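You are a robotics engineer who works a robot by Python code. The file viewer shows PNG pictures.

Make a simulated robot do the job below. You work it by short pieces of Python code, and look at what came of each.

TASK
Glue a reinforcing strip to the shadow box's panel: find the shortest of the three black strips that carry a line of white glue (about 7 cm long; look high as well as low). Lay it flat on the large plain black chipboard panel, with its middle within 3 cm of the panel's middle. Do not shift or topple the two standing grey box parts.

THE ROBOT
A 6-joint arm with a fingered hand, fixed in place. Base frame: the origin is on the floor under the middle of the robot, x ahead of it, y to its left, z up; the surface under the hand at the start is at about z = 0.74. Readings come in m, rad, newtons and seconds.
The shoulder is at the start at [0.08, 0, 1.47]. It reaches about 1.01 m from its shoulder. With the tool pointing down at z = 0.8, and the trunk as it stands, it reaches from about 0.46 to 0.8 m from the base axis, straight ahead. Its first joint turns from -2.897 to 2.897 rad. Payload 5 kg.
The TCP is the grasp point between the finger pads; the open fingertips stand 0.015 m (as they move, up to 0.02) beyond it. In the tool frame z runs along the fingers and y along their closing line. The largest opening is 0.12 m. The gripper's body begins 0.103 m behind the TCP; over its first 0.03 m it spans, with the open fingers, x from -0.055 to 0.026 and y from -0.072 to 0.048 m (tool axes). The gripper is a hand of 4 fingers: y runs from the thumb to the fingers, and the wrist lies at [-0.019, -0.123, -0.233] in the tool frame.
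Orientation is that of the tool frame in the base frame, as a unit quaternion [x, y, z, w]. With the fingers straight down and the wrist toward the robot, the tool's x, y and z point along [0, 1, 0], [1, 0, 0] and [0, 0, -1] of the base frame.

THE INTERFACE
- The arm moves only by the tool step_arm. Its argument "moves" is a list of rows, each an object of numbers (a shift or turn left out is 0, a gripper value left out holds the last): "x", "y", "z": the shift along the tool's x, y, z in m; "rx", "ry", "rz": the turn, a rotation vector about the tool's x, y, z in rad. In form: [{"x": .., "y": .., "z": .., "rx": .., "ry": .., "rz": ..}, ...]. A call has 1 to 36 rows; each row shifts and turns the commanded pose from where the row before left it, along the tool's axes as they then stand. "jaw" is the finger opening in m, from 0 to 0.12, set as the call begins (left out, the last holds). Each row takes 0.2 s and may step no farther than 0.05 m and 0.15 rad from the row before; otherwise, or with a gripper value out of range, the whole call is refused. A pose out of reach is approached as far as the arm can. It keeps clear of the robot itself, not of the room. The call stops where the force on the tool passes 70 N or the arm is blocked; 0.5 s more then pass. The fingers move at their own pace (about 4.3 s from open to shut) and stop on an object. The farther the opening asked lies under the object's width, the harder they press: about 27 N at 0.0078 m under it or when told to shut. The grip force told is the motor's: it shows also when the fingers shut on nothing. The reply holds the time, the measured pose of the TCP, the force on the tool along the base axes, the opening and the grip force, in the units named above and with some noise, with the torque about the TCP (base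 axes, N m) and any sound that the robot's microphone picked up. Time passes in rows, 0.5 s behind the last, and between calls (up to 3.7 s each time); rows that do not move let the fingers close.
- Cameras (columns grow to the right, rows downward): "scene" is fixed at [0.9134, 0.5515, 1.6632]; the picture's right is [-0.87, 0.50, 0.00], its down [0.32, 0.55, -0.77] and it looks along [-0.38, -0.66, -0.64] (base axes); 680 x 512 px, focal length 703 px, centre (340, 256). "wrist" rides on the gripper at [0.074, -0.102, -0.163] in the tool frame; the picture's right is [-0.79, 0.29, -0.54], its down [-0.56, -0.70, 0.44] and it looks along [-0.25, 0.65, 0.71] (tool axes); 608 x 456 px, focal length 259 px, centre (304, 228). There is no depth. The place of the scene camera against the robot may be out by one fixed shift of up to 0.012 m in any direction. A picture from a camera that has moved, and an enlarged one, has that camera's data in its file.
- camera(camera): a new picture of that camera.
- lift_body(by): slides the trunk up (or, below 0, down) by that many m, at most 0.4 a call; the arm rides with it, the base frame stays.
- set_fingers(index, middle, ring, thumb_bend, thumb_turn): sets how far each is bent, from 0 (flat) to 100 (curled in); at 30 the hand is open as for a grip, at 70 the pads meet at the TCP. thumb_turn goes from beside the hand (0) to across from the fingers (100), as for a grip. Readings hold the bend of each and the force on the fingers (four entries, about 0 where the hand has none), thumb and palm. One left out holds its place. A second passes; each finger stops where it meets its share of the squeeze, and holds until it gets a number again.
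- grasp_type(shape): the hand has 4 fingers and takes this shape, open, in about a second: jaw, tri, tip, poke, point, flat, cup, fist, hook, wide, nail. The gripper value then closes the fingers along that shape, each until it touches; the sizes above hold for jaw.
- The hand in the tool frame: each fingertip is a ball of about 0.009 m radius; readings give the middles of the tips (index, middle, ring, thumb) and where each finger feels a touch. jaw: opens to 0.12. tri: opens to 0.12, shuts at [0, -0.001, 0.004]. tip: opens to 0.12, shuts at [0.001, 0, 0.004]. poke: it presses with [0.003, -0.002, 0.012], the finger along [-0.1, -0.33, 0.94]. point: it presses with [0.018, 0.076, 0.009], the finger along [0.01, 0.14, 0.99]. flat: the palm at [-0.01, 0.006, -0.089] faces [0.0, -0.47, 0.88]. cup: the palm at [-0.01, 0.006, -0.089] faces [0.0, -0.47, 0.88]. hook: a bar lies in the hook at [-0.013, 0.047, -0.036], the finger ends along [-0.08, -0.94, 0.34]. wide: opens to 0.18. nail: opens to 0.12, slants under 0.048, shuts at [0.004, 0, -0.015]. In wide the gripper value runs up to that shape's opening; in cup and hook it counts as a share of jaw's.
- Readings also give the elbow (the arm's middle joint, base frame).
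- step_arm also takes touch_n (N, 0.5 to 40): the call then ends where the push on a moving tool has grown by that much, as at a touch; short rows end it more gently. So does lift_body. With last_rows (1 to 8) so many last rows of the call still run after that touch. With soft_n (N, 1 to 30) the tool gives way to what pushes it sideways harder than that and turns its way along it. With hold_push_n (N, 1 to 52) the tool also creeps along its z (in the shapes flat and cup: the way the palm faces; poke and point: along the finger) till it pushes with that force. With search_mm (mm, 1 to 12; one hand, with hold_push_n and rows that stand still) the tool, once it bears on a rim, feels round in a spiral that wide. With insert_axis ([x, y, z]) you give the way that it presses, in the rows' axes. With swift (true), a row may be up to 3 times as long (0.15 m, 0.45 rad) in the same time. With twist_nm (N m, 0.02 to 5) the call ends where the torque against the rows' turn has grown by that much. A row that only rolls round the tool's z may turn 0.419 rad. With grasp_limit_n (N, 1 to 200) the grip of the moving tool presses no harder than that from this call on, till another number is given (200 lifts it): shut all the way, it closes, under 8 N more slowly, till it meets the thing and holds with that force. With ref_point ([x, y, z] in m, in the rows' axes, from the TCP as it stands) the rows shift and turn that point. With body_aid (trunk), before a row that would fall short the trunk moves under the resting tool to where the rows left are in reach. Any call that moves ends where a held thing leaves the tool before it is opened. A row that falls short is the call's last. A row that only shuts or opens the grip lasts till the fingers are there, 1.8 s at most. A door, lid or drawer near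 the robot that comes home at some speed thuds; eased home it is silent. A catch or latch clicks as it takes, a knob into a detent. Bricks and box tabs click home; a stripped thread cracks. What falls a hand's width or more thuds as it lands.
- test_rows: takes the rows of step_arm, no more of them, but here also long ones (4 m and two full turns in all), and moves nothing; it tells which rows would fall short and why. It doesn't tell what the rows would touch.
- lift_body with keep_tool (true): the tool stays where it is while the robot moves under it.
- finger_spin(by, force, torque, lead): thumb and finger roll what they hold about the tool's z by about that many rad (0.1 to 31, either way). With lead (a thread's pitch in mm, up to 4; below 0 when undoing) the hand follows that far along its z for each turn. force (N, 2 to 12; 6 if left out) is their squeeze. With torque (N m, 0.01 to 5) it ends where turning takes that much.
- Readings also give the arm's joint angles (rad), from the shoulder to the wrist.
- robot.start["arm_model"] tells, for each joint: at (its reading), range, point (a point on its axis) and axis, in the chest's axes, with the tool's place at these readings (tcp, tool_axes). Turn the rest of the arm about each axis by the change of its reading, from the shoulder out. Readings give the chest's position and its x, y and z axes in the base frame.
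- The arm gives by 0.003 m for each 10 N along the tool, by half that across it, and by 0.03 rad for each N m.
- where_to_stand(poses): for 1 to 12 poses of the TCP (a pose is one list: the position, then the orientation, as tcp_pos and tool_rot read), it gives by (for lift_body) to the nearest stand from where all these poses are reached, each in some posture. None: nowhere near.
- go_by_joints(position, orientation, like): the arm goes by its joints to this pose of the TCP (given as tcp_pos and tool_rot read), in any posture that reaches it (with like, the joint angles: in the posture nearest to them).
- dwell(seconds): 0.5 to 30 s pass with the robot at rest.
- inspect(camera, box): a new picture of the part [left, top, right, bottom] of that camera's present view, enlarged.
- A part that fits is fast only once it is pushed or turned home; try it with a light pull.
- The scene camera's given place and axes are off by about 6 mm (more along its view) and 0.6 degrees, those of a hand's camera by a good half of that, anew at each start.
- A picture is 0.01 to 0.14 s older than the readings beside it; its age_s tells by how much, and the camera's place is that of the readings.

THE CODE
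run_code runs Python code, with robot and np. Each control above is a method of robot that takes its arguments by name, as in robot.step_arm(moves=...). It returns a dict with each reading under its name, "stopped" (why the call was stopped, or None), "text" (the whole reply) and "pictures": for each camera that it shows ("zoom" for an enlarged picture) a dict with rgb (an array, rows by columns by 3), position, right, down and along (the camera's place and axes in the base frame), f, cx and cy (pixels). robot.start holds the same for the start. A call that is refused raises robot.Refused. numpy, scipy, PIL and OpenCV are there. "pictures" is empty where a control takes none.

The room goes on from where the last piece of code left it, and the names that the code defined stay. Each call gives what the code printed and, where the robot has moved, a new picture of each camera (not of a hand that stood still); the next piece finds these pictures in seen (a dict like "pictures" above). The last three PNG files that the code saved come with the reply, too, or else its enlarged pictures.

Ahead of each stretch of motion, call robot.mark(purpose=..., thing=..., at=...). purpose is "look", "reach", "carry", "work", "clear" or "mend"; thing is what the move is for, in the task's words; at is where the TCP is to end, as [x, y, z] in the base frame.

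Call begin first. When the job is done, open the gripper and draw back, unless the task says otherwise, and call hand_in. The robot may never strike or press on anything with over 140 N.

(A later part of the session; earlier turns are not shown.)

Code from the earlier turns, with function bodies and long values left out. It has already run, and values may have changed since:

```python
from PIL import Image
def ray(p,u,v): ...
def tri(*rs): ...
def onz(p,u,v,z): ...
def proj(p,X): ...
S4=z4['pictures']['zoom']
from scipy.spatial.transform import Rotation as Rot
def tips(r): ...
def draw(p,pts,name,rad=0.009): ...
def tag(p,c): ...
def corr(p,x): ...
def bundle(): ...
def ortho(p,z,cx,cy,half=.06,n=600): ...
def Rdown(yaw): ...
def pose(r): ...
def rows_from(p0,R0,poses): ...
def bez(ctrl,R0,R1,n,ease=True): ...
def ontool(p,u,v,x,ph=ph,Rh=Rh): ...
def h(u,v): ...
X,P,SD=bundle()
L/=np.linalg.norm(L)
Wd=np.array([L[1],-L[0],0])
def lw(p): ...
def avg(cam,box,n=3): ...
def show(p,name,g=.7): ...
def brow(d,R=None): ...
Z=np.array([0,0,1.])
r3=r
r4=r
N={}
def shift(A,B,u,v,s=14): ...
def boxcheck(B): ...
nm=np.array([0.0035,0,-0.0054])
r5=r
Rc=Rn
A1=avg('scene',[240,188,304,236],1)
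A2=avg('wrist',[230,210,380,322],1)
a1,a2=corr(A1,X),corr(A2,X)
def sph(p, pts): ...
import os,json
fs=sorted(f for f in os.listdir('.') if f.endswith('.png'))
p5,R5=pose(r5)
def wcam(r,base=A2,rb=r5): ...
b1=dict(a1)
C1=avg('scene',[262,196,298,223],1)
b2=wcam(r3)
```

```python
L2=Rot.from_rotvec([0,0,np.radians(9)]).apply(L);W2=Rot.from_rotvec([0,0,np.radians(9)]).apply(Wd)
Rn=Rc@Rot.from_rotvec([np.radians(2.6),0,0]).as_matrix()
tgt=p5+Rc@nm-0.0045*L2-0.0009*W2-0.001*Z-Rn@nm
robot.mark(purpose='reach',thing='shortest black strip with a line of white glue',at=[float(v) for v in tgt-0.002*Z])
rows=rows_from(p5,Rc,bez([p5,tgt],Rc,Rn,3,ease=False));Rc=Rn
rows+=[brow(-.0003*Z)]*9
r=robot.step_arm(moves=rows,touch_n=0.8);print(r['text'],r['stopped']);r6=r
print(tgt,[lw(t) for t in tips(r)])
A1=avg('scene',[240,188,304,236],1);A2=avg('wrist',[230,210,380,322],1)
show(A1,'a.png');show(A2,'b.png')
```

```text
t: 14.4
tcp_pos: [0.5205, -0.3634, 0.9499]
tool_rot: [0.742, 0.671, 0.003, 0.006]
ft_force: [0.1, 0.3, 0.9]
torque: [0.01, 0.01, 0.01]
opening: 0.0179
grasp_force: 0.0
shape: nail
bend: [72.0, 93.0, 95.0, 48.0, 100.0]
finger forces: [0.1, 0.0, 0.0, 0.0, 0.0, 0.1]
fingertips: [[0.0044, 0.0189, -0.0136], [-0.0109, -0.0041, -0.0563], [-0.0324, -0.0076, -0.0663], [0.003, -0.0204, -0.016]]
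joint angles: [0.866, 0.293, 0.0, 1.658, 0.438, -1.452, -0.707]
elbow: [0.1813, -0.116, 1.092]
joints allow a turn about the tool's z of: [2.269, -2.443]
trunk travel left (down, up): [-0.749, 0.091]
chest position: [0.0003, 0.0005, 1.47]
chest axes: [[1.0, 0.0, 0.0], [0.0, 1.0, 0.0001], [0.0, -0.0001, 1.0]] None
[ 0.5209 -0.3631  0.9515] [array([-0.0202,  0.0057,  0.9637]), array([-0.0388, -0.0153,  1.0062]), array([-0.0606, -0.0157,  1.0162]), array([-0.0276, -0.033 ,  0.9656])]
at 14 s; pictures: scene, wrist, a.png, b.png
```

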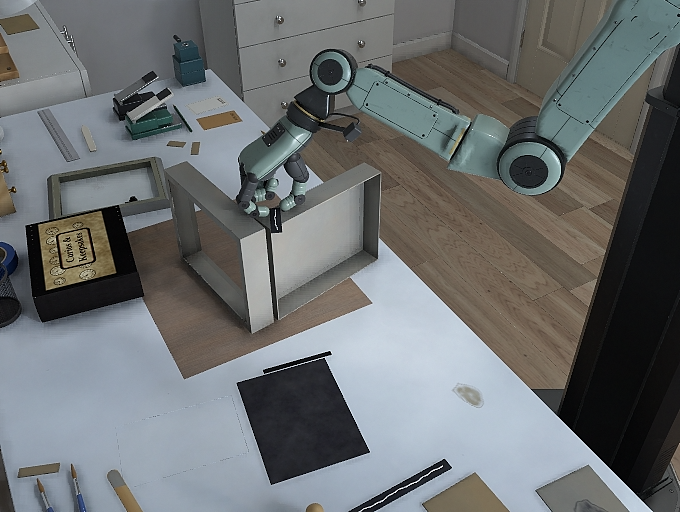

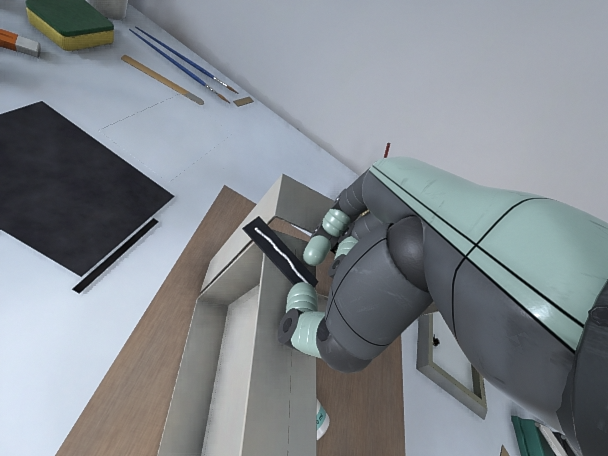

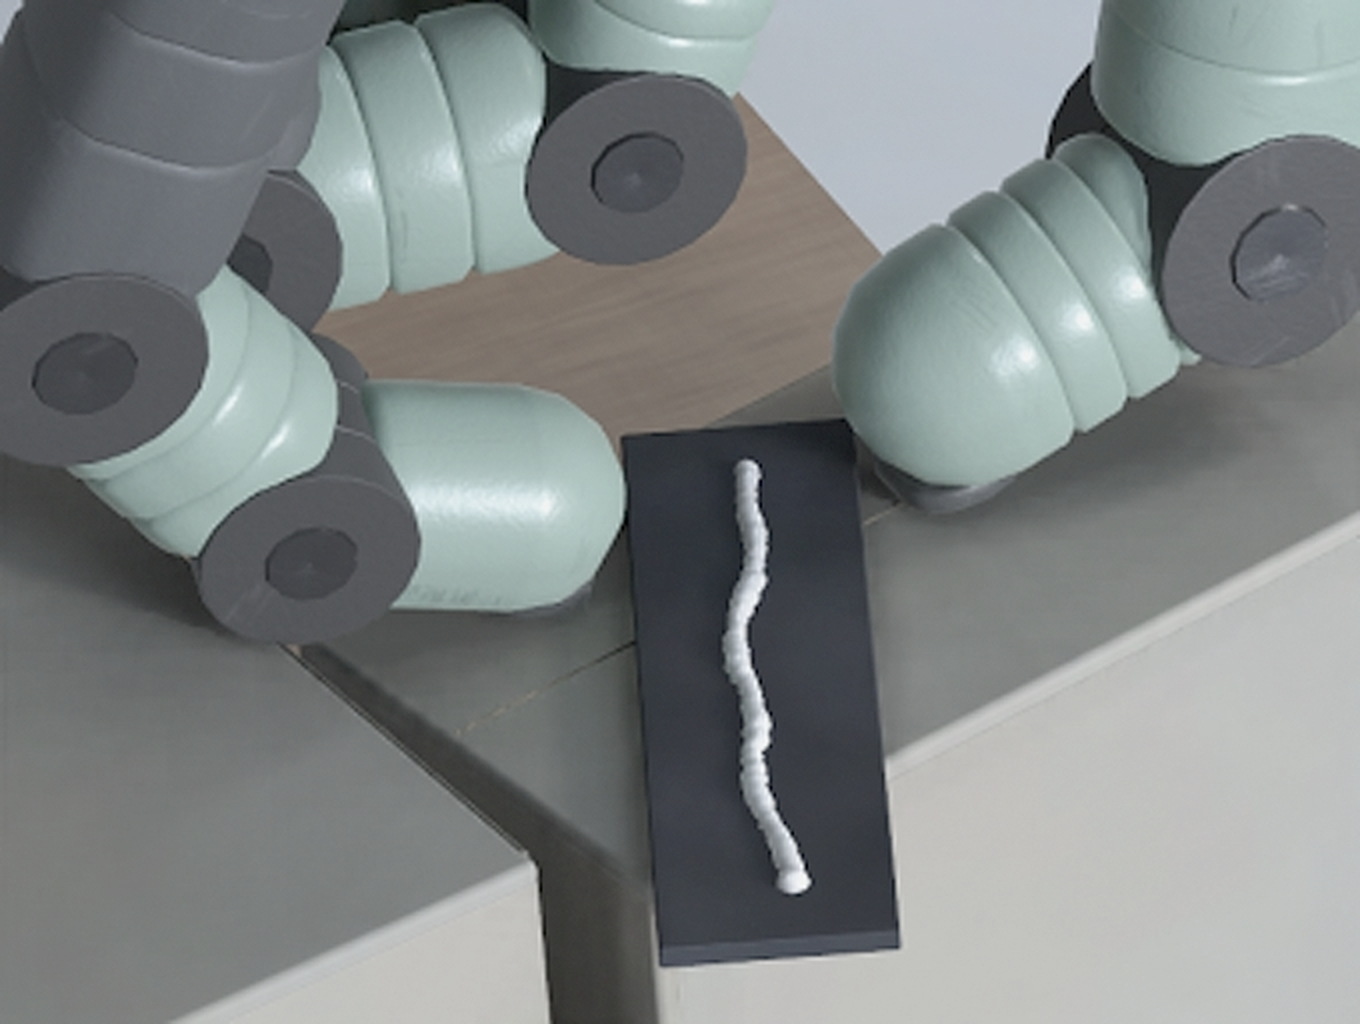

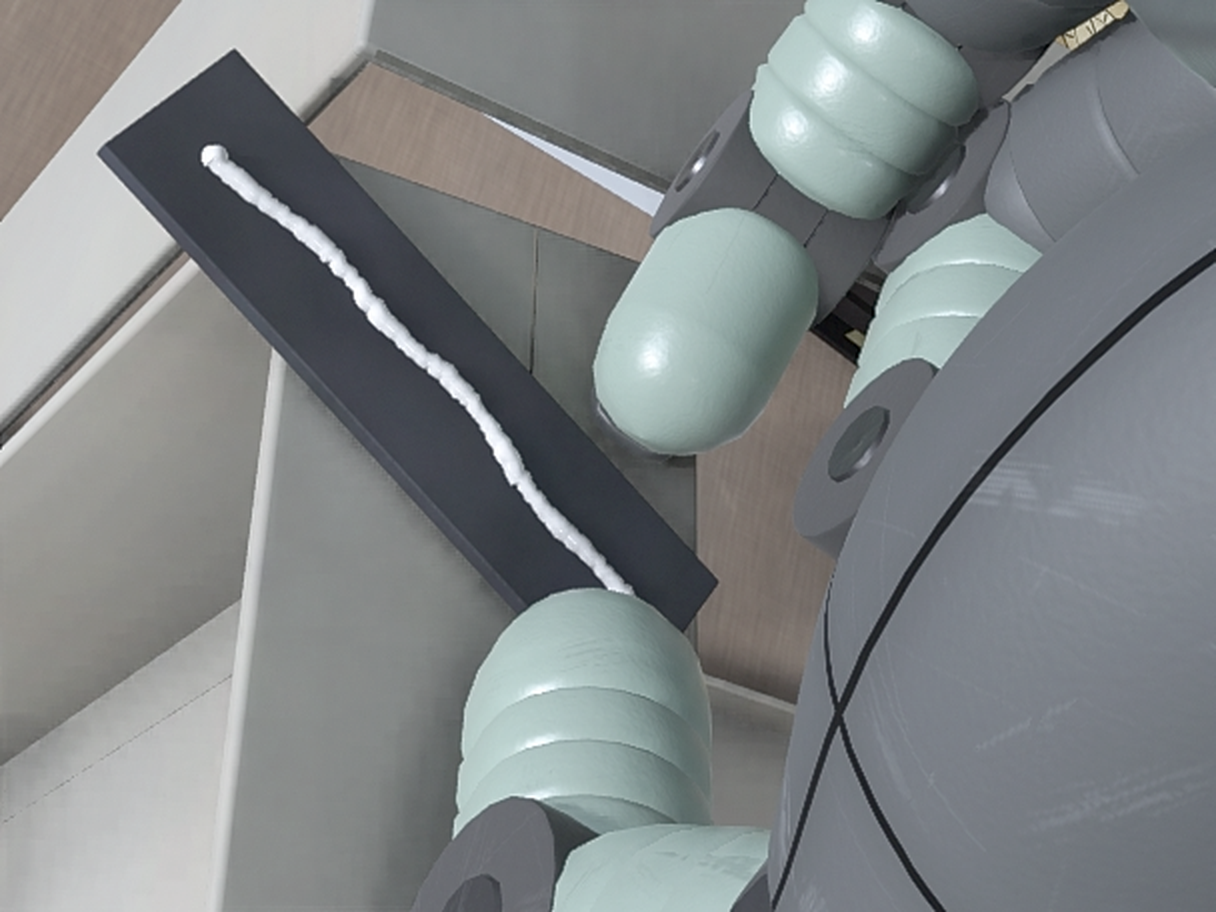

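```python
a1,a2=corr(A1,X),corr(A2,X)
for n,a,b in (('glue2',(792,882),(214,156)),('line',(457,735),(537,227)),('near_left',(659,949),(235,48)),('far_left',(622,437),(718,580)),('frame_c1',(535,858),(366,45)),('DIP',(312,563),(697,160))):
    x,e=tri(ray(a1,*h(*a)),ray(a2,*h(*b)));N[n]=x;print(n,lw(x),np.array(e))
for n,a,b in (('i',[(528,384),(576,402),(612,440),(627,494),(614,550),(575,593),(530,610)],[(600,340),(594,378),(612,420),(650,448),(700,454),(740,437),(765,408)]),('t',[(922,233),(882,257),(847,298),(833,355),(842,412),(876,458),(932,484),(982,484)],[(463,705),(487,650),(530,608),(590,588),(650,606),(690,648),(709,700)])):
    (ra,aa),(rb,ab)=sph(a1,a),sph(a2,b);x,e=tri(ra,rb);print(n,lw(x),np.array(e),np.sin(aa)*np.linalg.norm(x-ra[0]),np.sin(ab)*np.linalg.norm(x-rb[0]))
print(robot.test_rows(moves=[{'z':0}])['text'],tips(r6))
```

```text
glue2 [ 0.0278 -0.0061  0.9564] [0.0002 0.0002]
line [-0.0017  0.0154  0.9542] [0. 0.]
near_left [0.033  0.0057 0.956 ] [0.0002 0.0002]
far_left [-0.0359 -0.0051  0.9558] [0.0001 0.0001]
frame_c1 [0.0238 0.0136 0.96  ] [0.0001 0.0001]
DIP [-0.0091  0.0247  0.9678] [0.0002 0.0002]
i [-0.0199  0.0066  0.9632] [0.0002 0.0002] 0.009236909686132305 0.008780939773448366
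t [-0.0267 -0.032   0.9647] [0.0001 0.0001] 0.01051282662222224 0.01044213048514003
every row is in reach
fingertips at the last pose, as now bent (base frame): [[0.54, -0.36, 0.964], [0.515, -0.373, 1.006], [0.509, -0.394, 1.016], [0.501, -0.357, 0.965]] [[ 0.5396 -0.3608  0.9637]
 [ 0.5146 -0.3736  1.0062]
 [ 0.5089 -0.3946  1.0162]
 [ 0.5003 -0.3583  0.9656]]
at 14 s; pictures: scene, wrist
```

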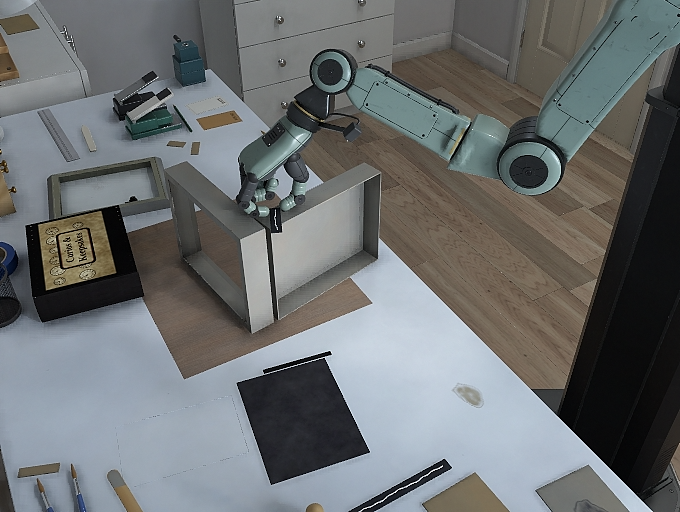

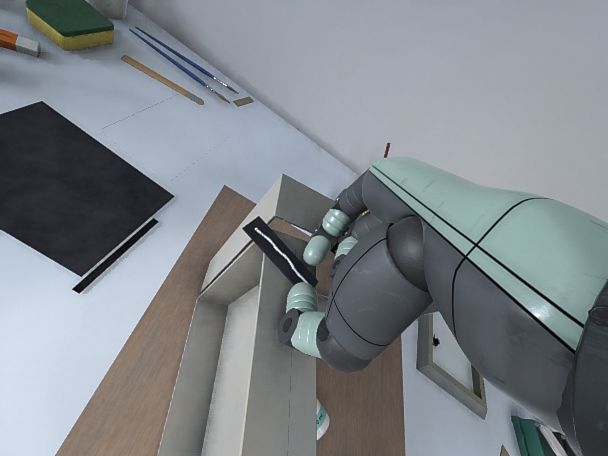

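```python
rows=[brow(-.0016*W2)]+[brow(-.00025*Z)]*6
r=robot.step_arm(moves=rows,touch_n=0.8);print(r['text'],r['stopped']);r7=r
print([lw(t) for t in tips(r)])
A1=avg('scene',[240,188,304,236],1);A2=avg('wrist',[230,210,380,322],1)
show(A1,'a.png');show(A2,'b.png')
```

```text
t: 15.8
tcp_pos: [0.521, -0.3635, 0.9493]
tool_rot: [0.742, 0.671, 0.003, 0.006]
ft_force: [-0.3, 0.1, -0.3]
torque: [0.01, -0.01, 0.01]
opening: 0.0179
grasp_force: 0.2
shape: nail
bend: [73.0, 93.0, 95.0, 48.0, 100.0]
finger forces: [0.3, 0.0, 0.1, 0.1, 0.0, 0.0]
fingertips: [[0.0051, 0.0176, -0.0142], [-0.0109, -0.0041, -0.0563], [-0.0324, -0.0076, -0.0663], [0.003, -0.0204, -0.016]]
touch: [[0.0095, 0.0124, -0.004], -, -, -]
joint angles: [0.866, 0.29, 0.0, 1.66, 0.44, -1.452, -0.707]
elbow: [0.1768, -0.1163, 1.091]
joints allow a turn about the tool's z of: [2.269, -2.443]
trunk travel left (down, up): [-0.749, 0.091]
chest position: [0.0002, 0.0005, 1.4699]
chest axes: [[1.0, 0.0, 0.0], [0.0, 1.0, 0.0001], [0.0, -0.0001, 1.0]]
stopped in row 4: the force on the tool changed by as much as was asked; the commanded pose now lies on the row's line, as far along as the tool got stopped in row 4: the force on the tool changed by as much as was asked; the commanded pose now lies on the row's line, as far along as the tool got
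[array([-0.0197,  0.0048,  0.9637]), array([-0.0388, -0.0148,  1.0056]), array([-0.0605, -0.0152,  1.0156]), array([-0.0276, -0.0325,  0.965 ])]
at 16 s; pictures: scene, wrist, a.png, b.png
```

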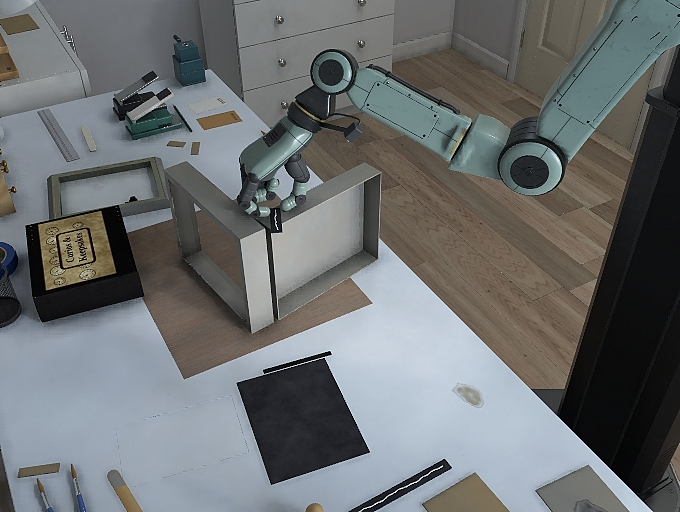

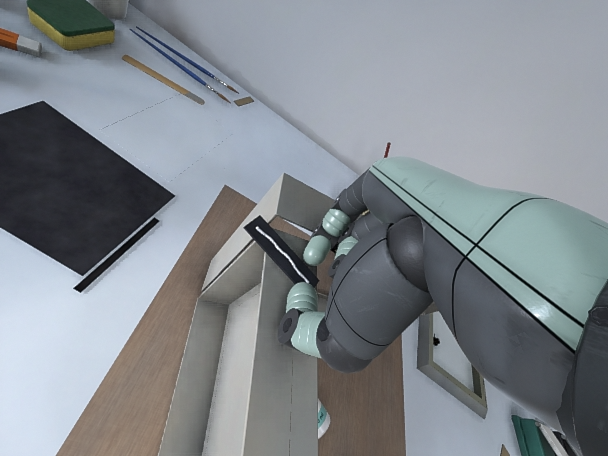

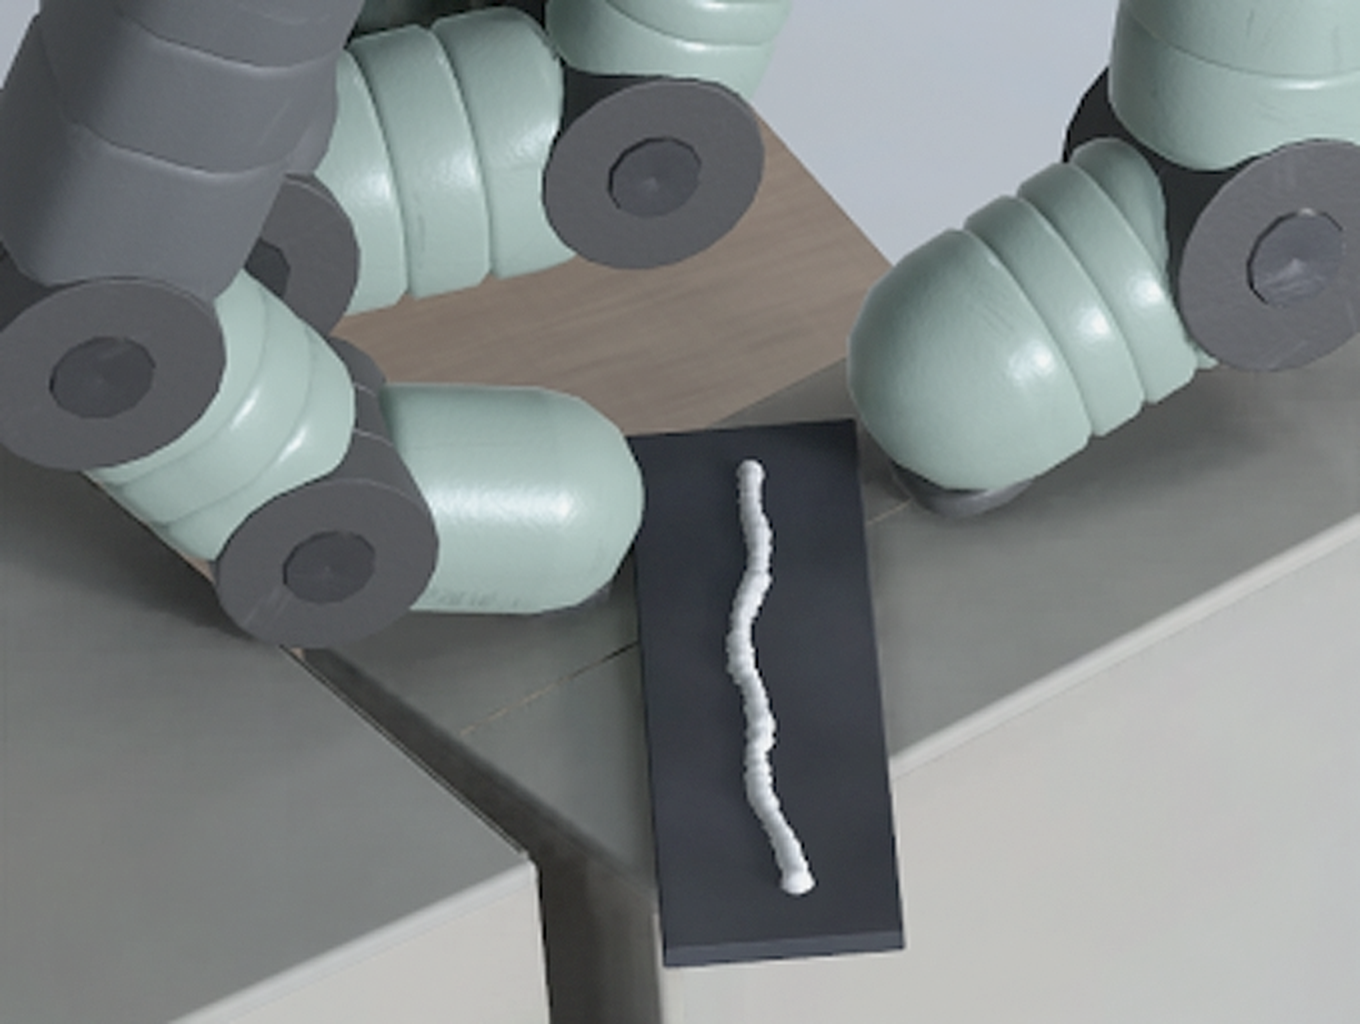

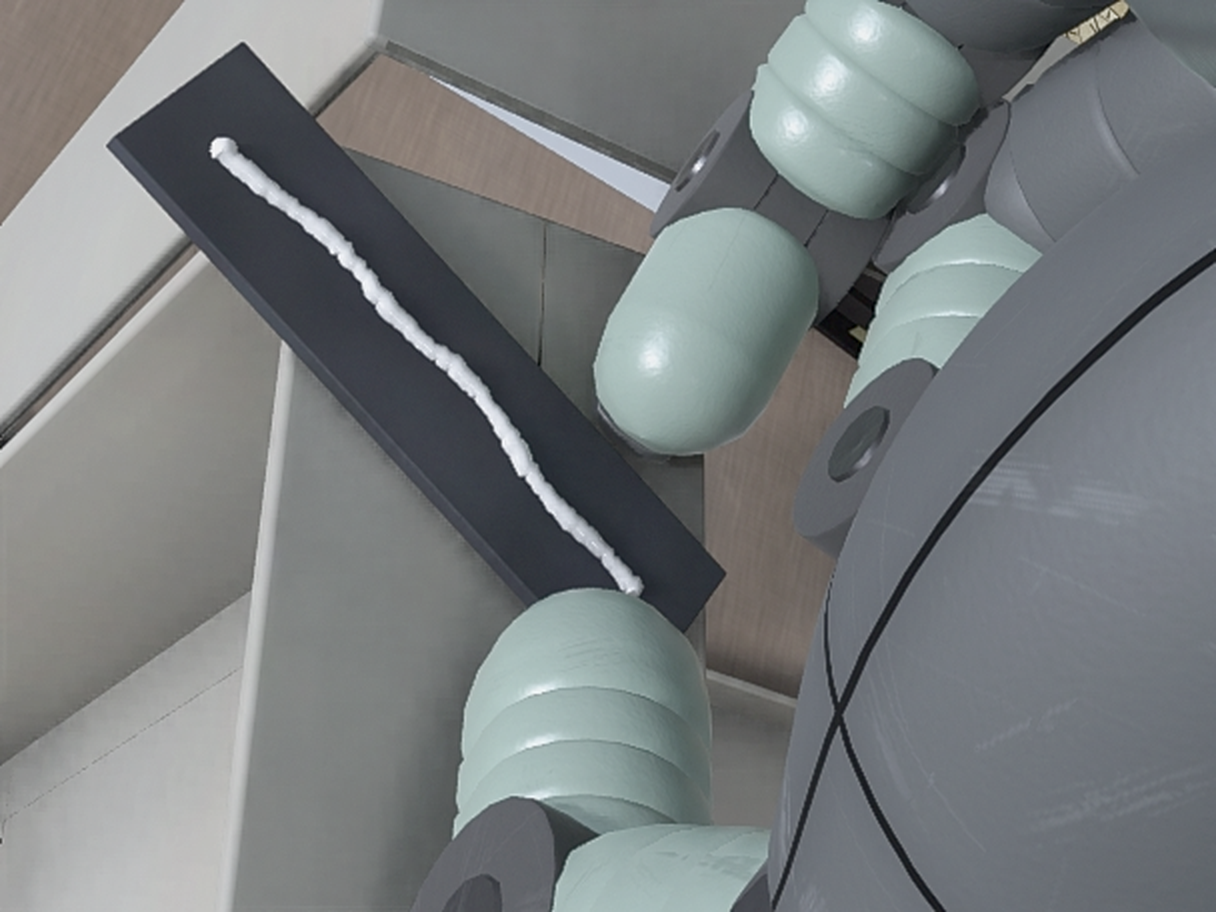

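```python
da=np.radians(-1.0)
rows=[dict(z=0.00005,rx=float(da/4))]*4+[{'z':0}]*2
r=robot.step_arm(moves=rows,ref_point=[0.005,0.013,-0.004],touch_n=2.0);print(r['text'],r['stopped']);r8=r
Rc=Rc@Rot.from_rotvec([da,0,0]).as_matrix()
print([lw(t) for t in tips(r)])
A1=avg('scene',[240,188,304,236],1)
show(A1,'a.png')
```

```text
t: 17.1
tcp_pos: [0.5201, -0.3635, 0.9492]
tool_rot: [0.741, 0.671, 0.008, 0.008]
ft_force: [0.5, -0.4, -0.1]
mean force: [0.61, 0.47, 0.46]
torque: [0.01, 0.0, -0.02]
opening: 0.0203
grasp_force: 0.0
shape: nail
bend: [72.0, 93.0, 95.0, 48.0, 100.0]
finger forces: [0.2, 0.0, 0.1, 0.0, 0.1, 0.1]
fingertips: [[0.0044, 0.0193, -0.0148], [-0.0109, -0.0041, -0.0563], [-0.0324, -0.0076, -0.0663], [0.003, -0.0204, -0.016]]
joint angles: [0.874, 0.286, 0.0, 1.662, 0.454, -1.445, -0.714]
elbow: [0.1781, -0.118, 1.0898]
joints allow a turn about the tool's z of: [2.443, -1.571]
trunk travel left (down, up): [-0.749, 0.091]
chest position: [0.0001, 0.0005, 1.4699]
chest axes: [[1.0, 0.0, 0.0001], [0.0, 1.0, 0.0001], [-0.0001, -0.0001, 1.0]] None
[array([-0.0205,  0.0055,  0.9644]), array([-0.0393, -0.0162,  1.0054]), array([-0.0612, -0.0166,  1.0153]), array([-0.0279, -0.0335,  0.9647])]
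at 17 s; pictures: scene, wrist, a.png
```

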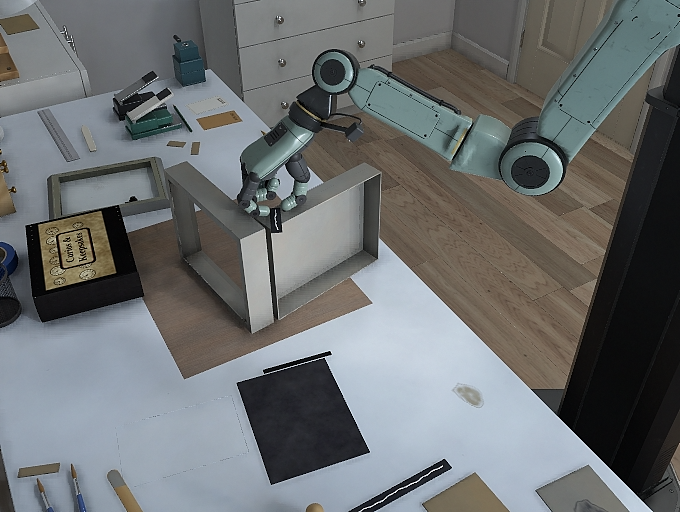

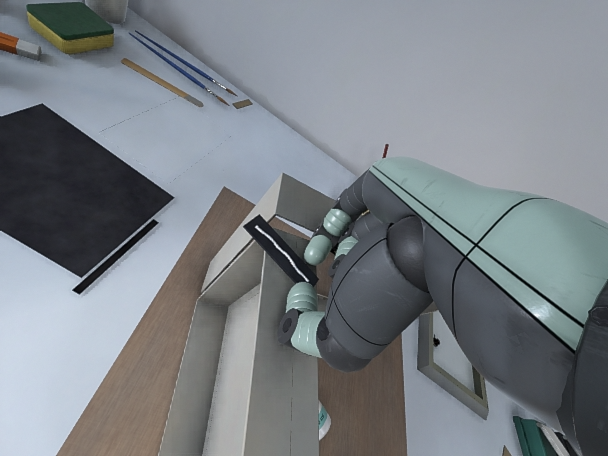

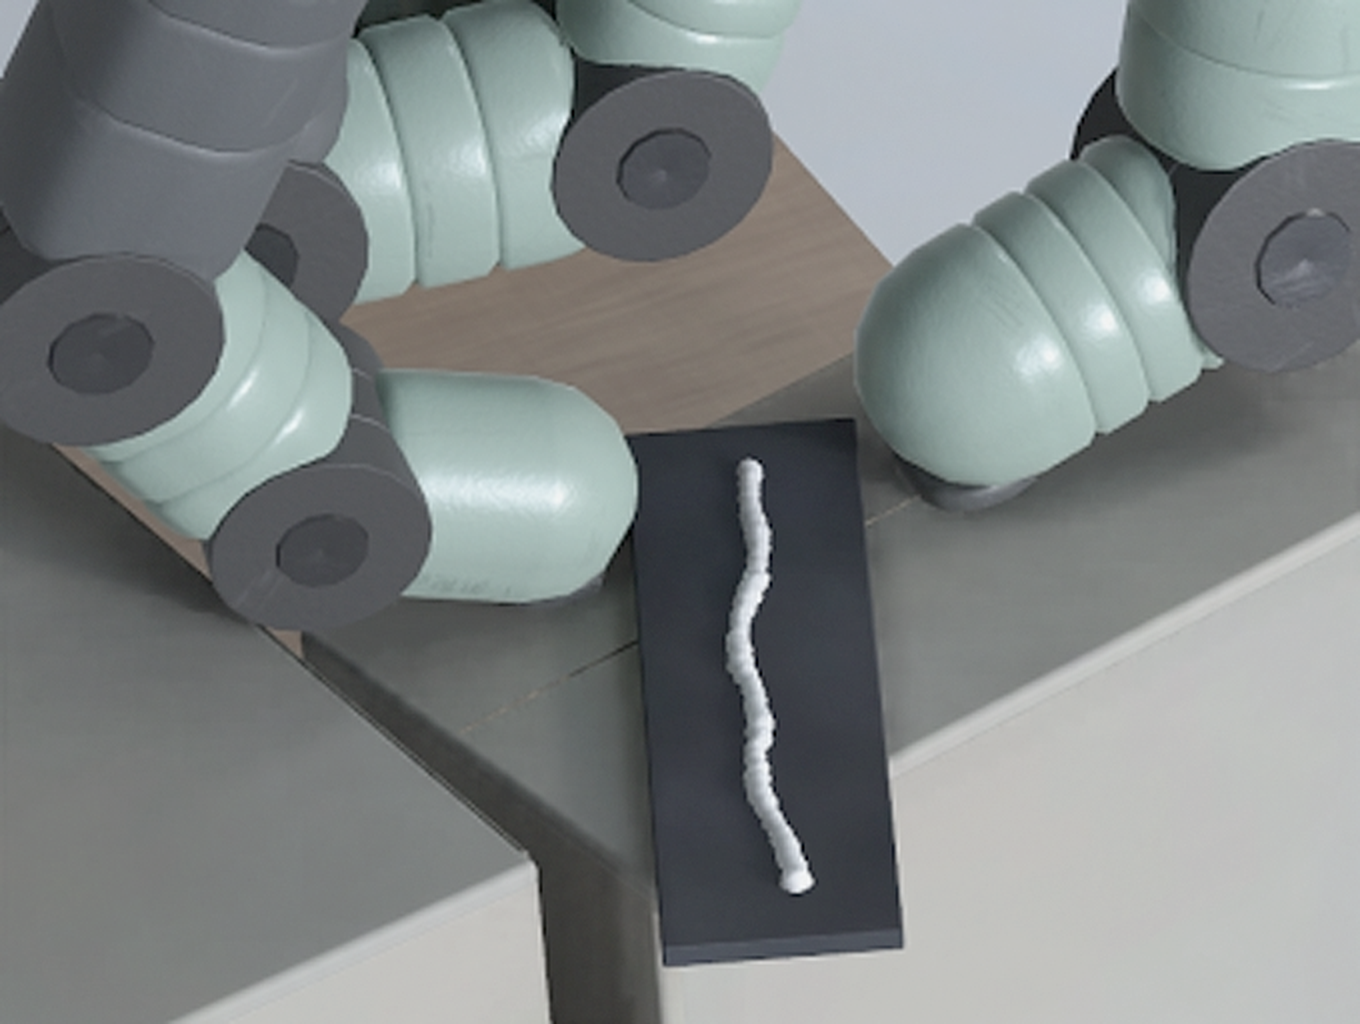

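```python
rows=[brow(-.0002*Z)]*4+[{'z':0}]*2
r=robot.step_arm(moves=rows,touch_n=2.0);print(r['text'],r['stopped']);r9=r
print([lw(t) for t in tips(r)])
A1=avg('scene',[240,188,304,236],1);A2=avg('wrist',[230,210,380,322],1)
show(A1,'a.png');show(A2,'b.png')
```

```text
t: 18.5
tcp_pos: [0.5189, -0.3616, 0.9473]
tool_rot: [0.741, 0.671, 0.008, 0.008]
ft_force: [0.5, 0.0, 1.0]
mean force: [0.31, -0.26, 1.26]
torque: [-0.01, -0.03, 0.03]
opening: 0.0197
grasp_force: 0.1
shape: nail
bend: [73.0, 93.0, 95.0, 48.0, 100.0]
finger forces: [0.9, 0.1, 0.0, 0.0, 0.5, 0.0]
fingertips: [[0.0044, 0.0193, -0.0148], [-0.0109, -0.0041, -0.0563], [-0.0324, -0.0076, -0.0663], [0.0024, -0.0199, -0.0163]]
touch: [[0.0089, 0.0127, -0.0054], -, -, [0.0018, -0.0197, -0.0062]]
joint angles: [0.873, 0.283, 0.0, 1.663, 0.454, -1.445, -0.712]
elbow: [0.1769, -0.1155, 1.0882]
joints allow a turn about the tool's z of: [2.443, -1.571]
trunk travel left (down, up): [-0.749, 0.091]
chest position: [0.0001, 0.0007, 1.47]
chest axes: [[1.0, 0.0, 0.0001], [0.0, 1.0, 0.0], [-0.0001, 0.0, 1.0]] None
[array([-0.0189,  0.0039,  0.9625]), array([-0.0378, -0.0178,  1.0035]), array([-0.0596, -0.0182,  1.0134]), array([-0.0269, -0.0346,  0.9631])]
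at 19 s; pictures: scene, wrist, a.png, b.png
```

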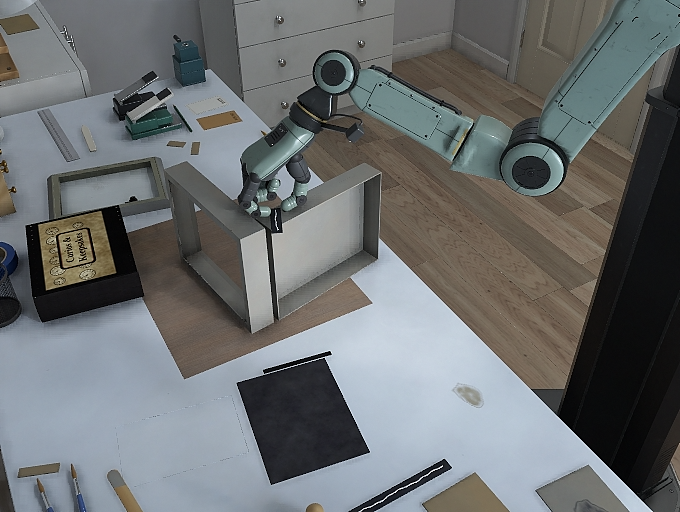

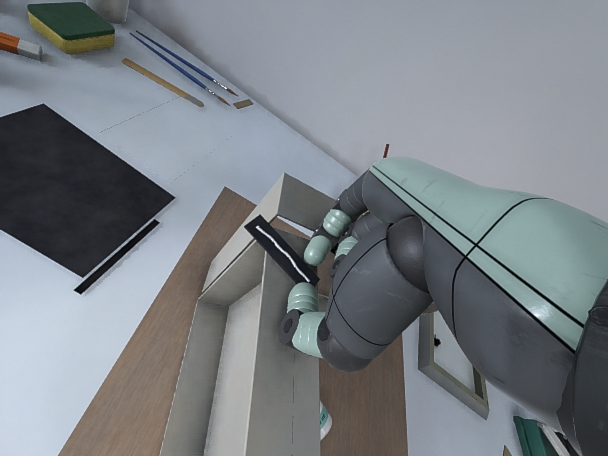

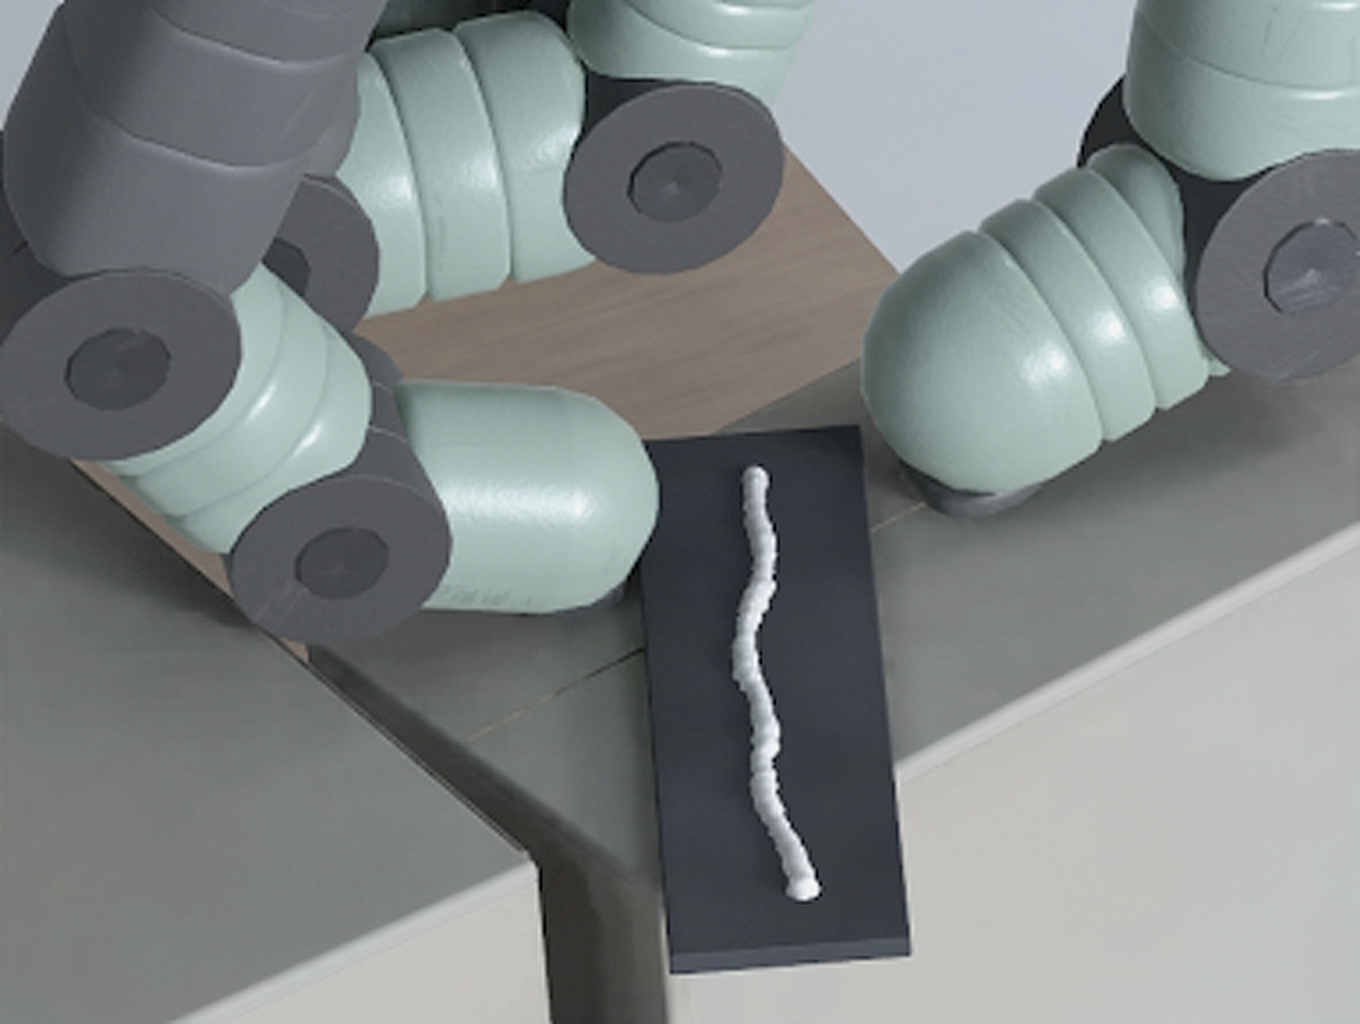

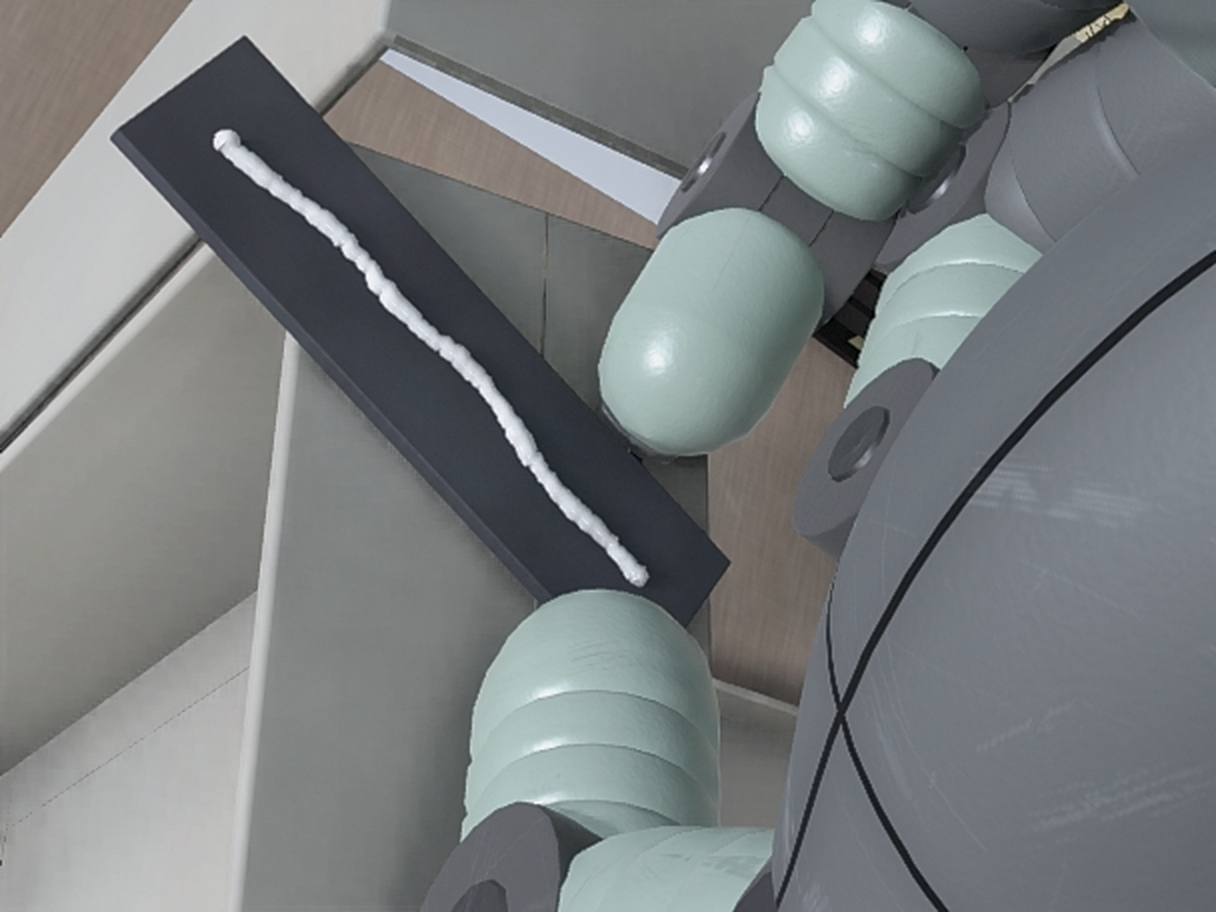

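```python
r=robot.step_arm(moves=[{'z':0}]*4,jaw=0.006,grasp_limit_n=3);print(r['text'],r['stopped']);r10=r
print([lw(t) for t in tips(r)])
A1=avg('scene',[240,188,304,236],1);A2=avg('wrist',[230,210,380,322],1)
show(A1,'a.png');show(A2,'b.png')
boxcheck(robot.inspect(camera='scene',box=[140,130,420,340])['pictures']['zoom'])
```

```text
t: 19.9
tcp_pos: [0.5188, -0.3616, 0.9471]
tool_rot: [0.741, 0.671, 0.008, 0.008]
ft_force: [0.3, 0.4, 0.8]
mean force: [0.63, -0.16, 1.54]
torque: [0.04, -0.03, -0.03]
opening: 0.014
grasp_force: 2.9
shape: nail
bend: [74.0, 97.0, 98.0, 48.0, 100.0]
finger forces: [3.5, 0.0, 0.0, 0.0, 3.0, 0.1]
fingertips: [[0.0051, 0.0144, -0.015], [-0.0114, -0.0054, -0.0623], [-0.0329, -0.0074, -0.0718], [0.0027, -0.0178, -0.0162]]
touch: [[0.0005, 0.0078, -0.0071], -, -, [-0.0023, -0.0118, -0.0068]]
joint angles: [0.873, 0.283, 0.0, 1.663, 0.454, -1.445, -0.714]
elbow: [0.1759, -0.1145, 1.0898]
joints allow a turn about the tool's z of: [2.443, -1.571]
trunk travel left (down, up): [-0.749, 0.091]
chest position: [0.0002, 0.0006, 1.47]
chest axes: [[1.0, 0.0, 0.0], [0.0, 1.0, 0.0001], [0.0, -0.0001, 1.0]] None
[array([-0.019 , -0.0012,  0.9624]), array([-0.0385, -0.0193,  1.0092]), array([-0.0601, -0.0182,  1.0187]), array([-0.0263, -0.0326,  0.9629])]
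tray tr [-0.    0.47  0.99]
tray trb [-0.    0.44  1.  ]
tray br [0.   0.24 1.  ]
tray bl [0.23 0.5  0.99]
frame fr [-0.01  0.08  1.  ]
fr b2 [ 0.02 -0.01  1.  ]
fr t2 [0.   0.16 0.99]
at 20 s; pictures: scene, wrist, a.png, b.png
```

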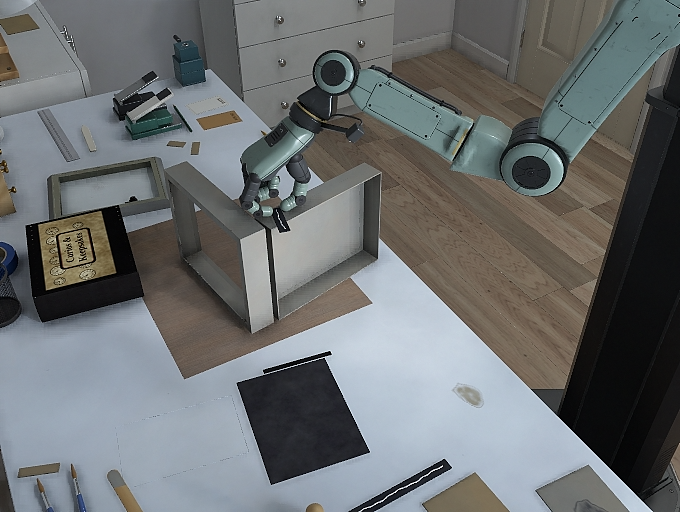

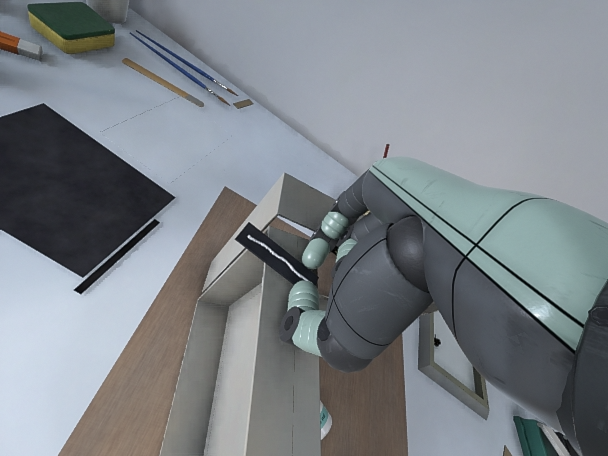

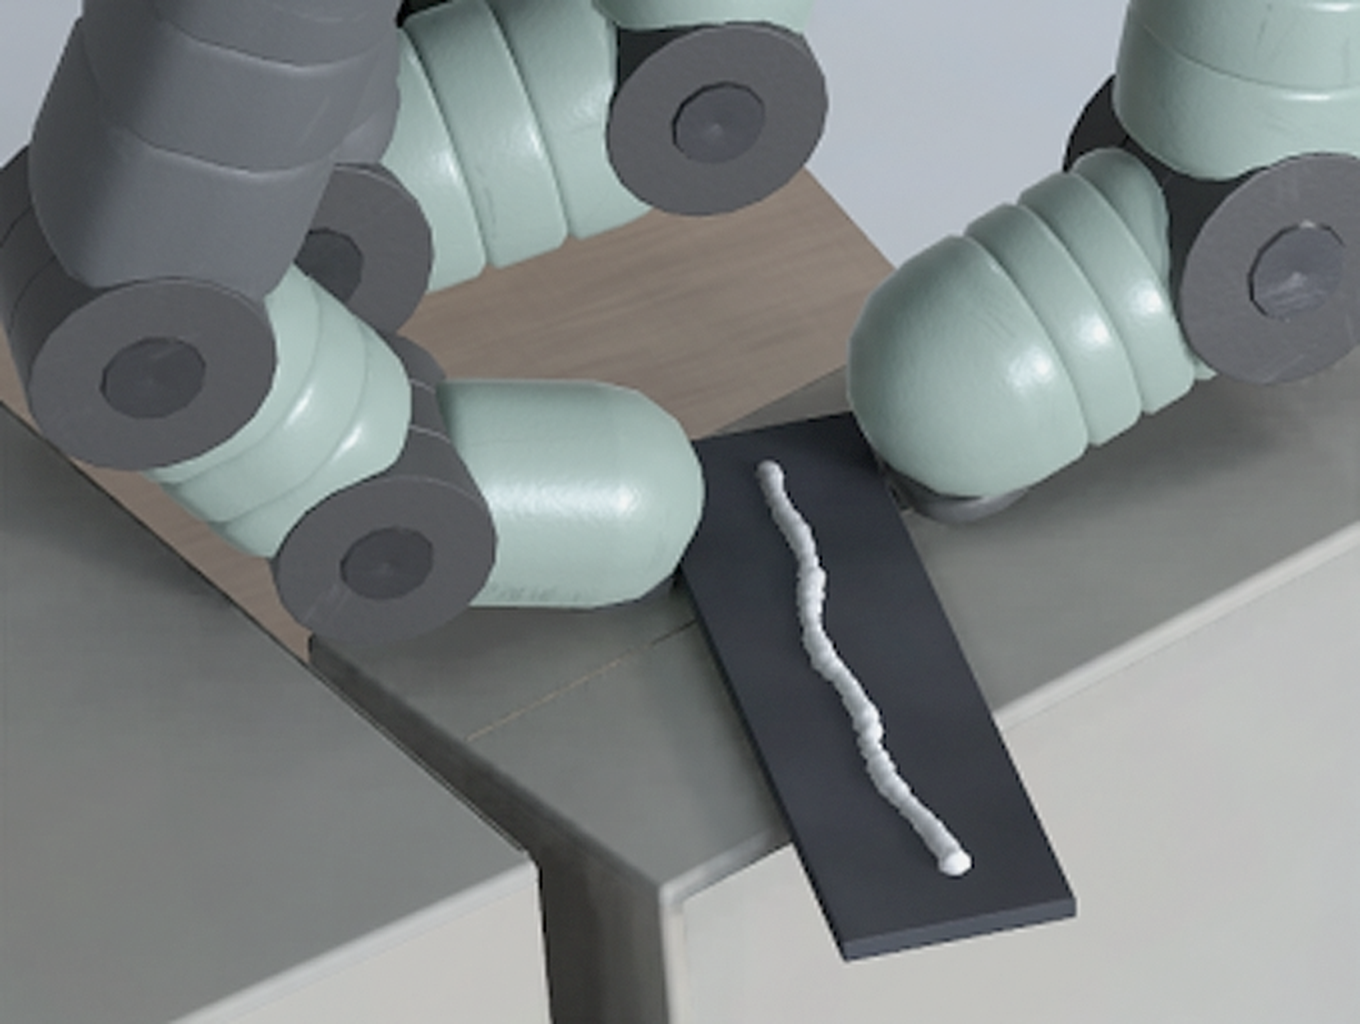

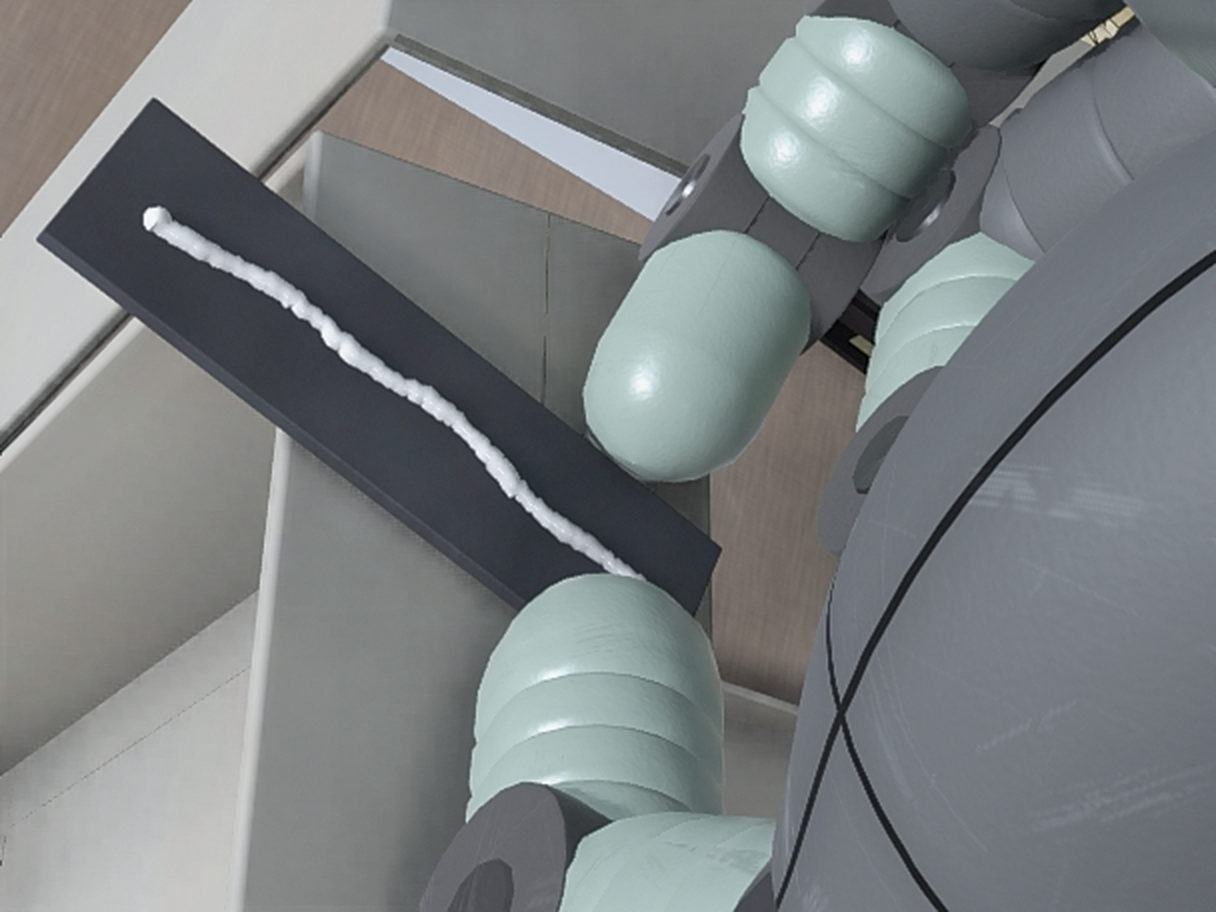

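```python
pc=np.array([onz(corr(S4,X),*a,0.742) for a in ((61,146),(158,433),(439,342),(310,75))]);pm=pc.mean(0);print(pc,pm)
robot.mark(purpose='carry',thing='shortest black strip with a line of white glue',at=[float(pm[0]),float(pm[1]-.02),0.736])
r=robot.step_arm(moves=[brow(d*Z) for d in (.001,.002,.003,.004)]);print(r['text'],r['stopped']);r11=r
A1=avg('scene',[240,186,304,234],1);A2=avg('wrist',[225,210,375,322],1)
show(A1,'a.png');show(A2,'b.png')
```

```text
[[ 0.6787 -0.2174  0.742 ]
 [ 0.7135 -0.0115  0.742 ]
 [ 0.5555  0.0156  0.742 ]
 [ 0.521  -0.1914  0.742 ]] [ 0.6172 -0.1012  0.742 ]
t: 21.1
tcp_pos: [0.52, -0.3627, 0.9586]
tool_rot: [0.741, 0.671, 0.008, 0.009]
ft_force: [-0.2, -0.8, -0.8]
torque: [-0.01, -0.01, -0.01]
opening: 0.014
grasp_force: 3.0
shape: nail
bend: [74.0, 97.0, 98.0, 48.0, 100.0]
finger forces: [2.7, 0.0, 0.0, 0.1, 2.8, 0.0]
fingertips: [[0.0051, 0.0144, -0.015], [-0.0114, -0.0054, -0.0623], [-0.0329, -0.0074, -0.0718], [0.0027, -0.0178, -0.0162]]
touch: [[0.0002, 0.0081, -0.0082], -, -, [-0.0021, -0.0108, -0.0062]]
joint angles: [0.873, 0.29, 0.0, 1.681, 0.452, -1.466, -0.702]
elbow: [0.1765, -0.1169, 1.0934]
joints allow a turn about the tool's z of: [2.269, -1.396]
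trunk travel left (down, up): [-0.749, 0.091]
chest position: [0.0003, 0.0005, 1.4699]
chest axes: [[1.0, 0.0, 0.0], [0.0, 1.0, 0.0001], [0.0, -0.0001, 1.0]] None
at 21 s; pictures: scene, wrist, a.png, b.png
```

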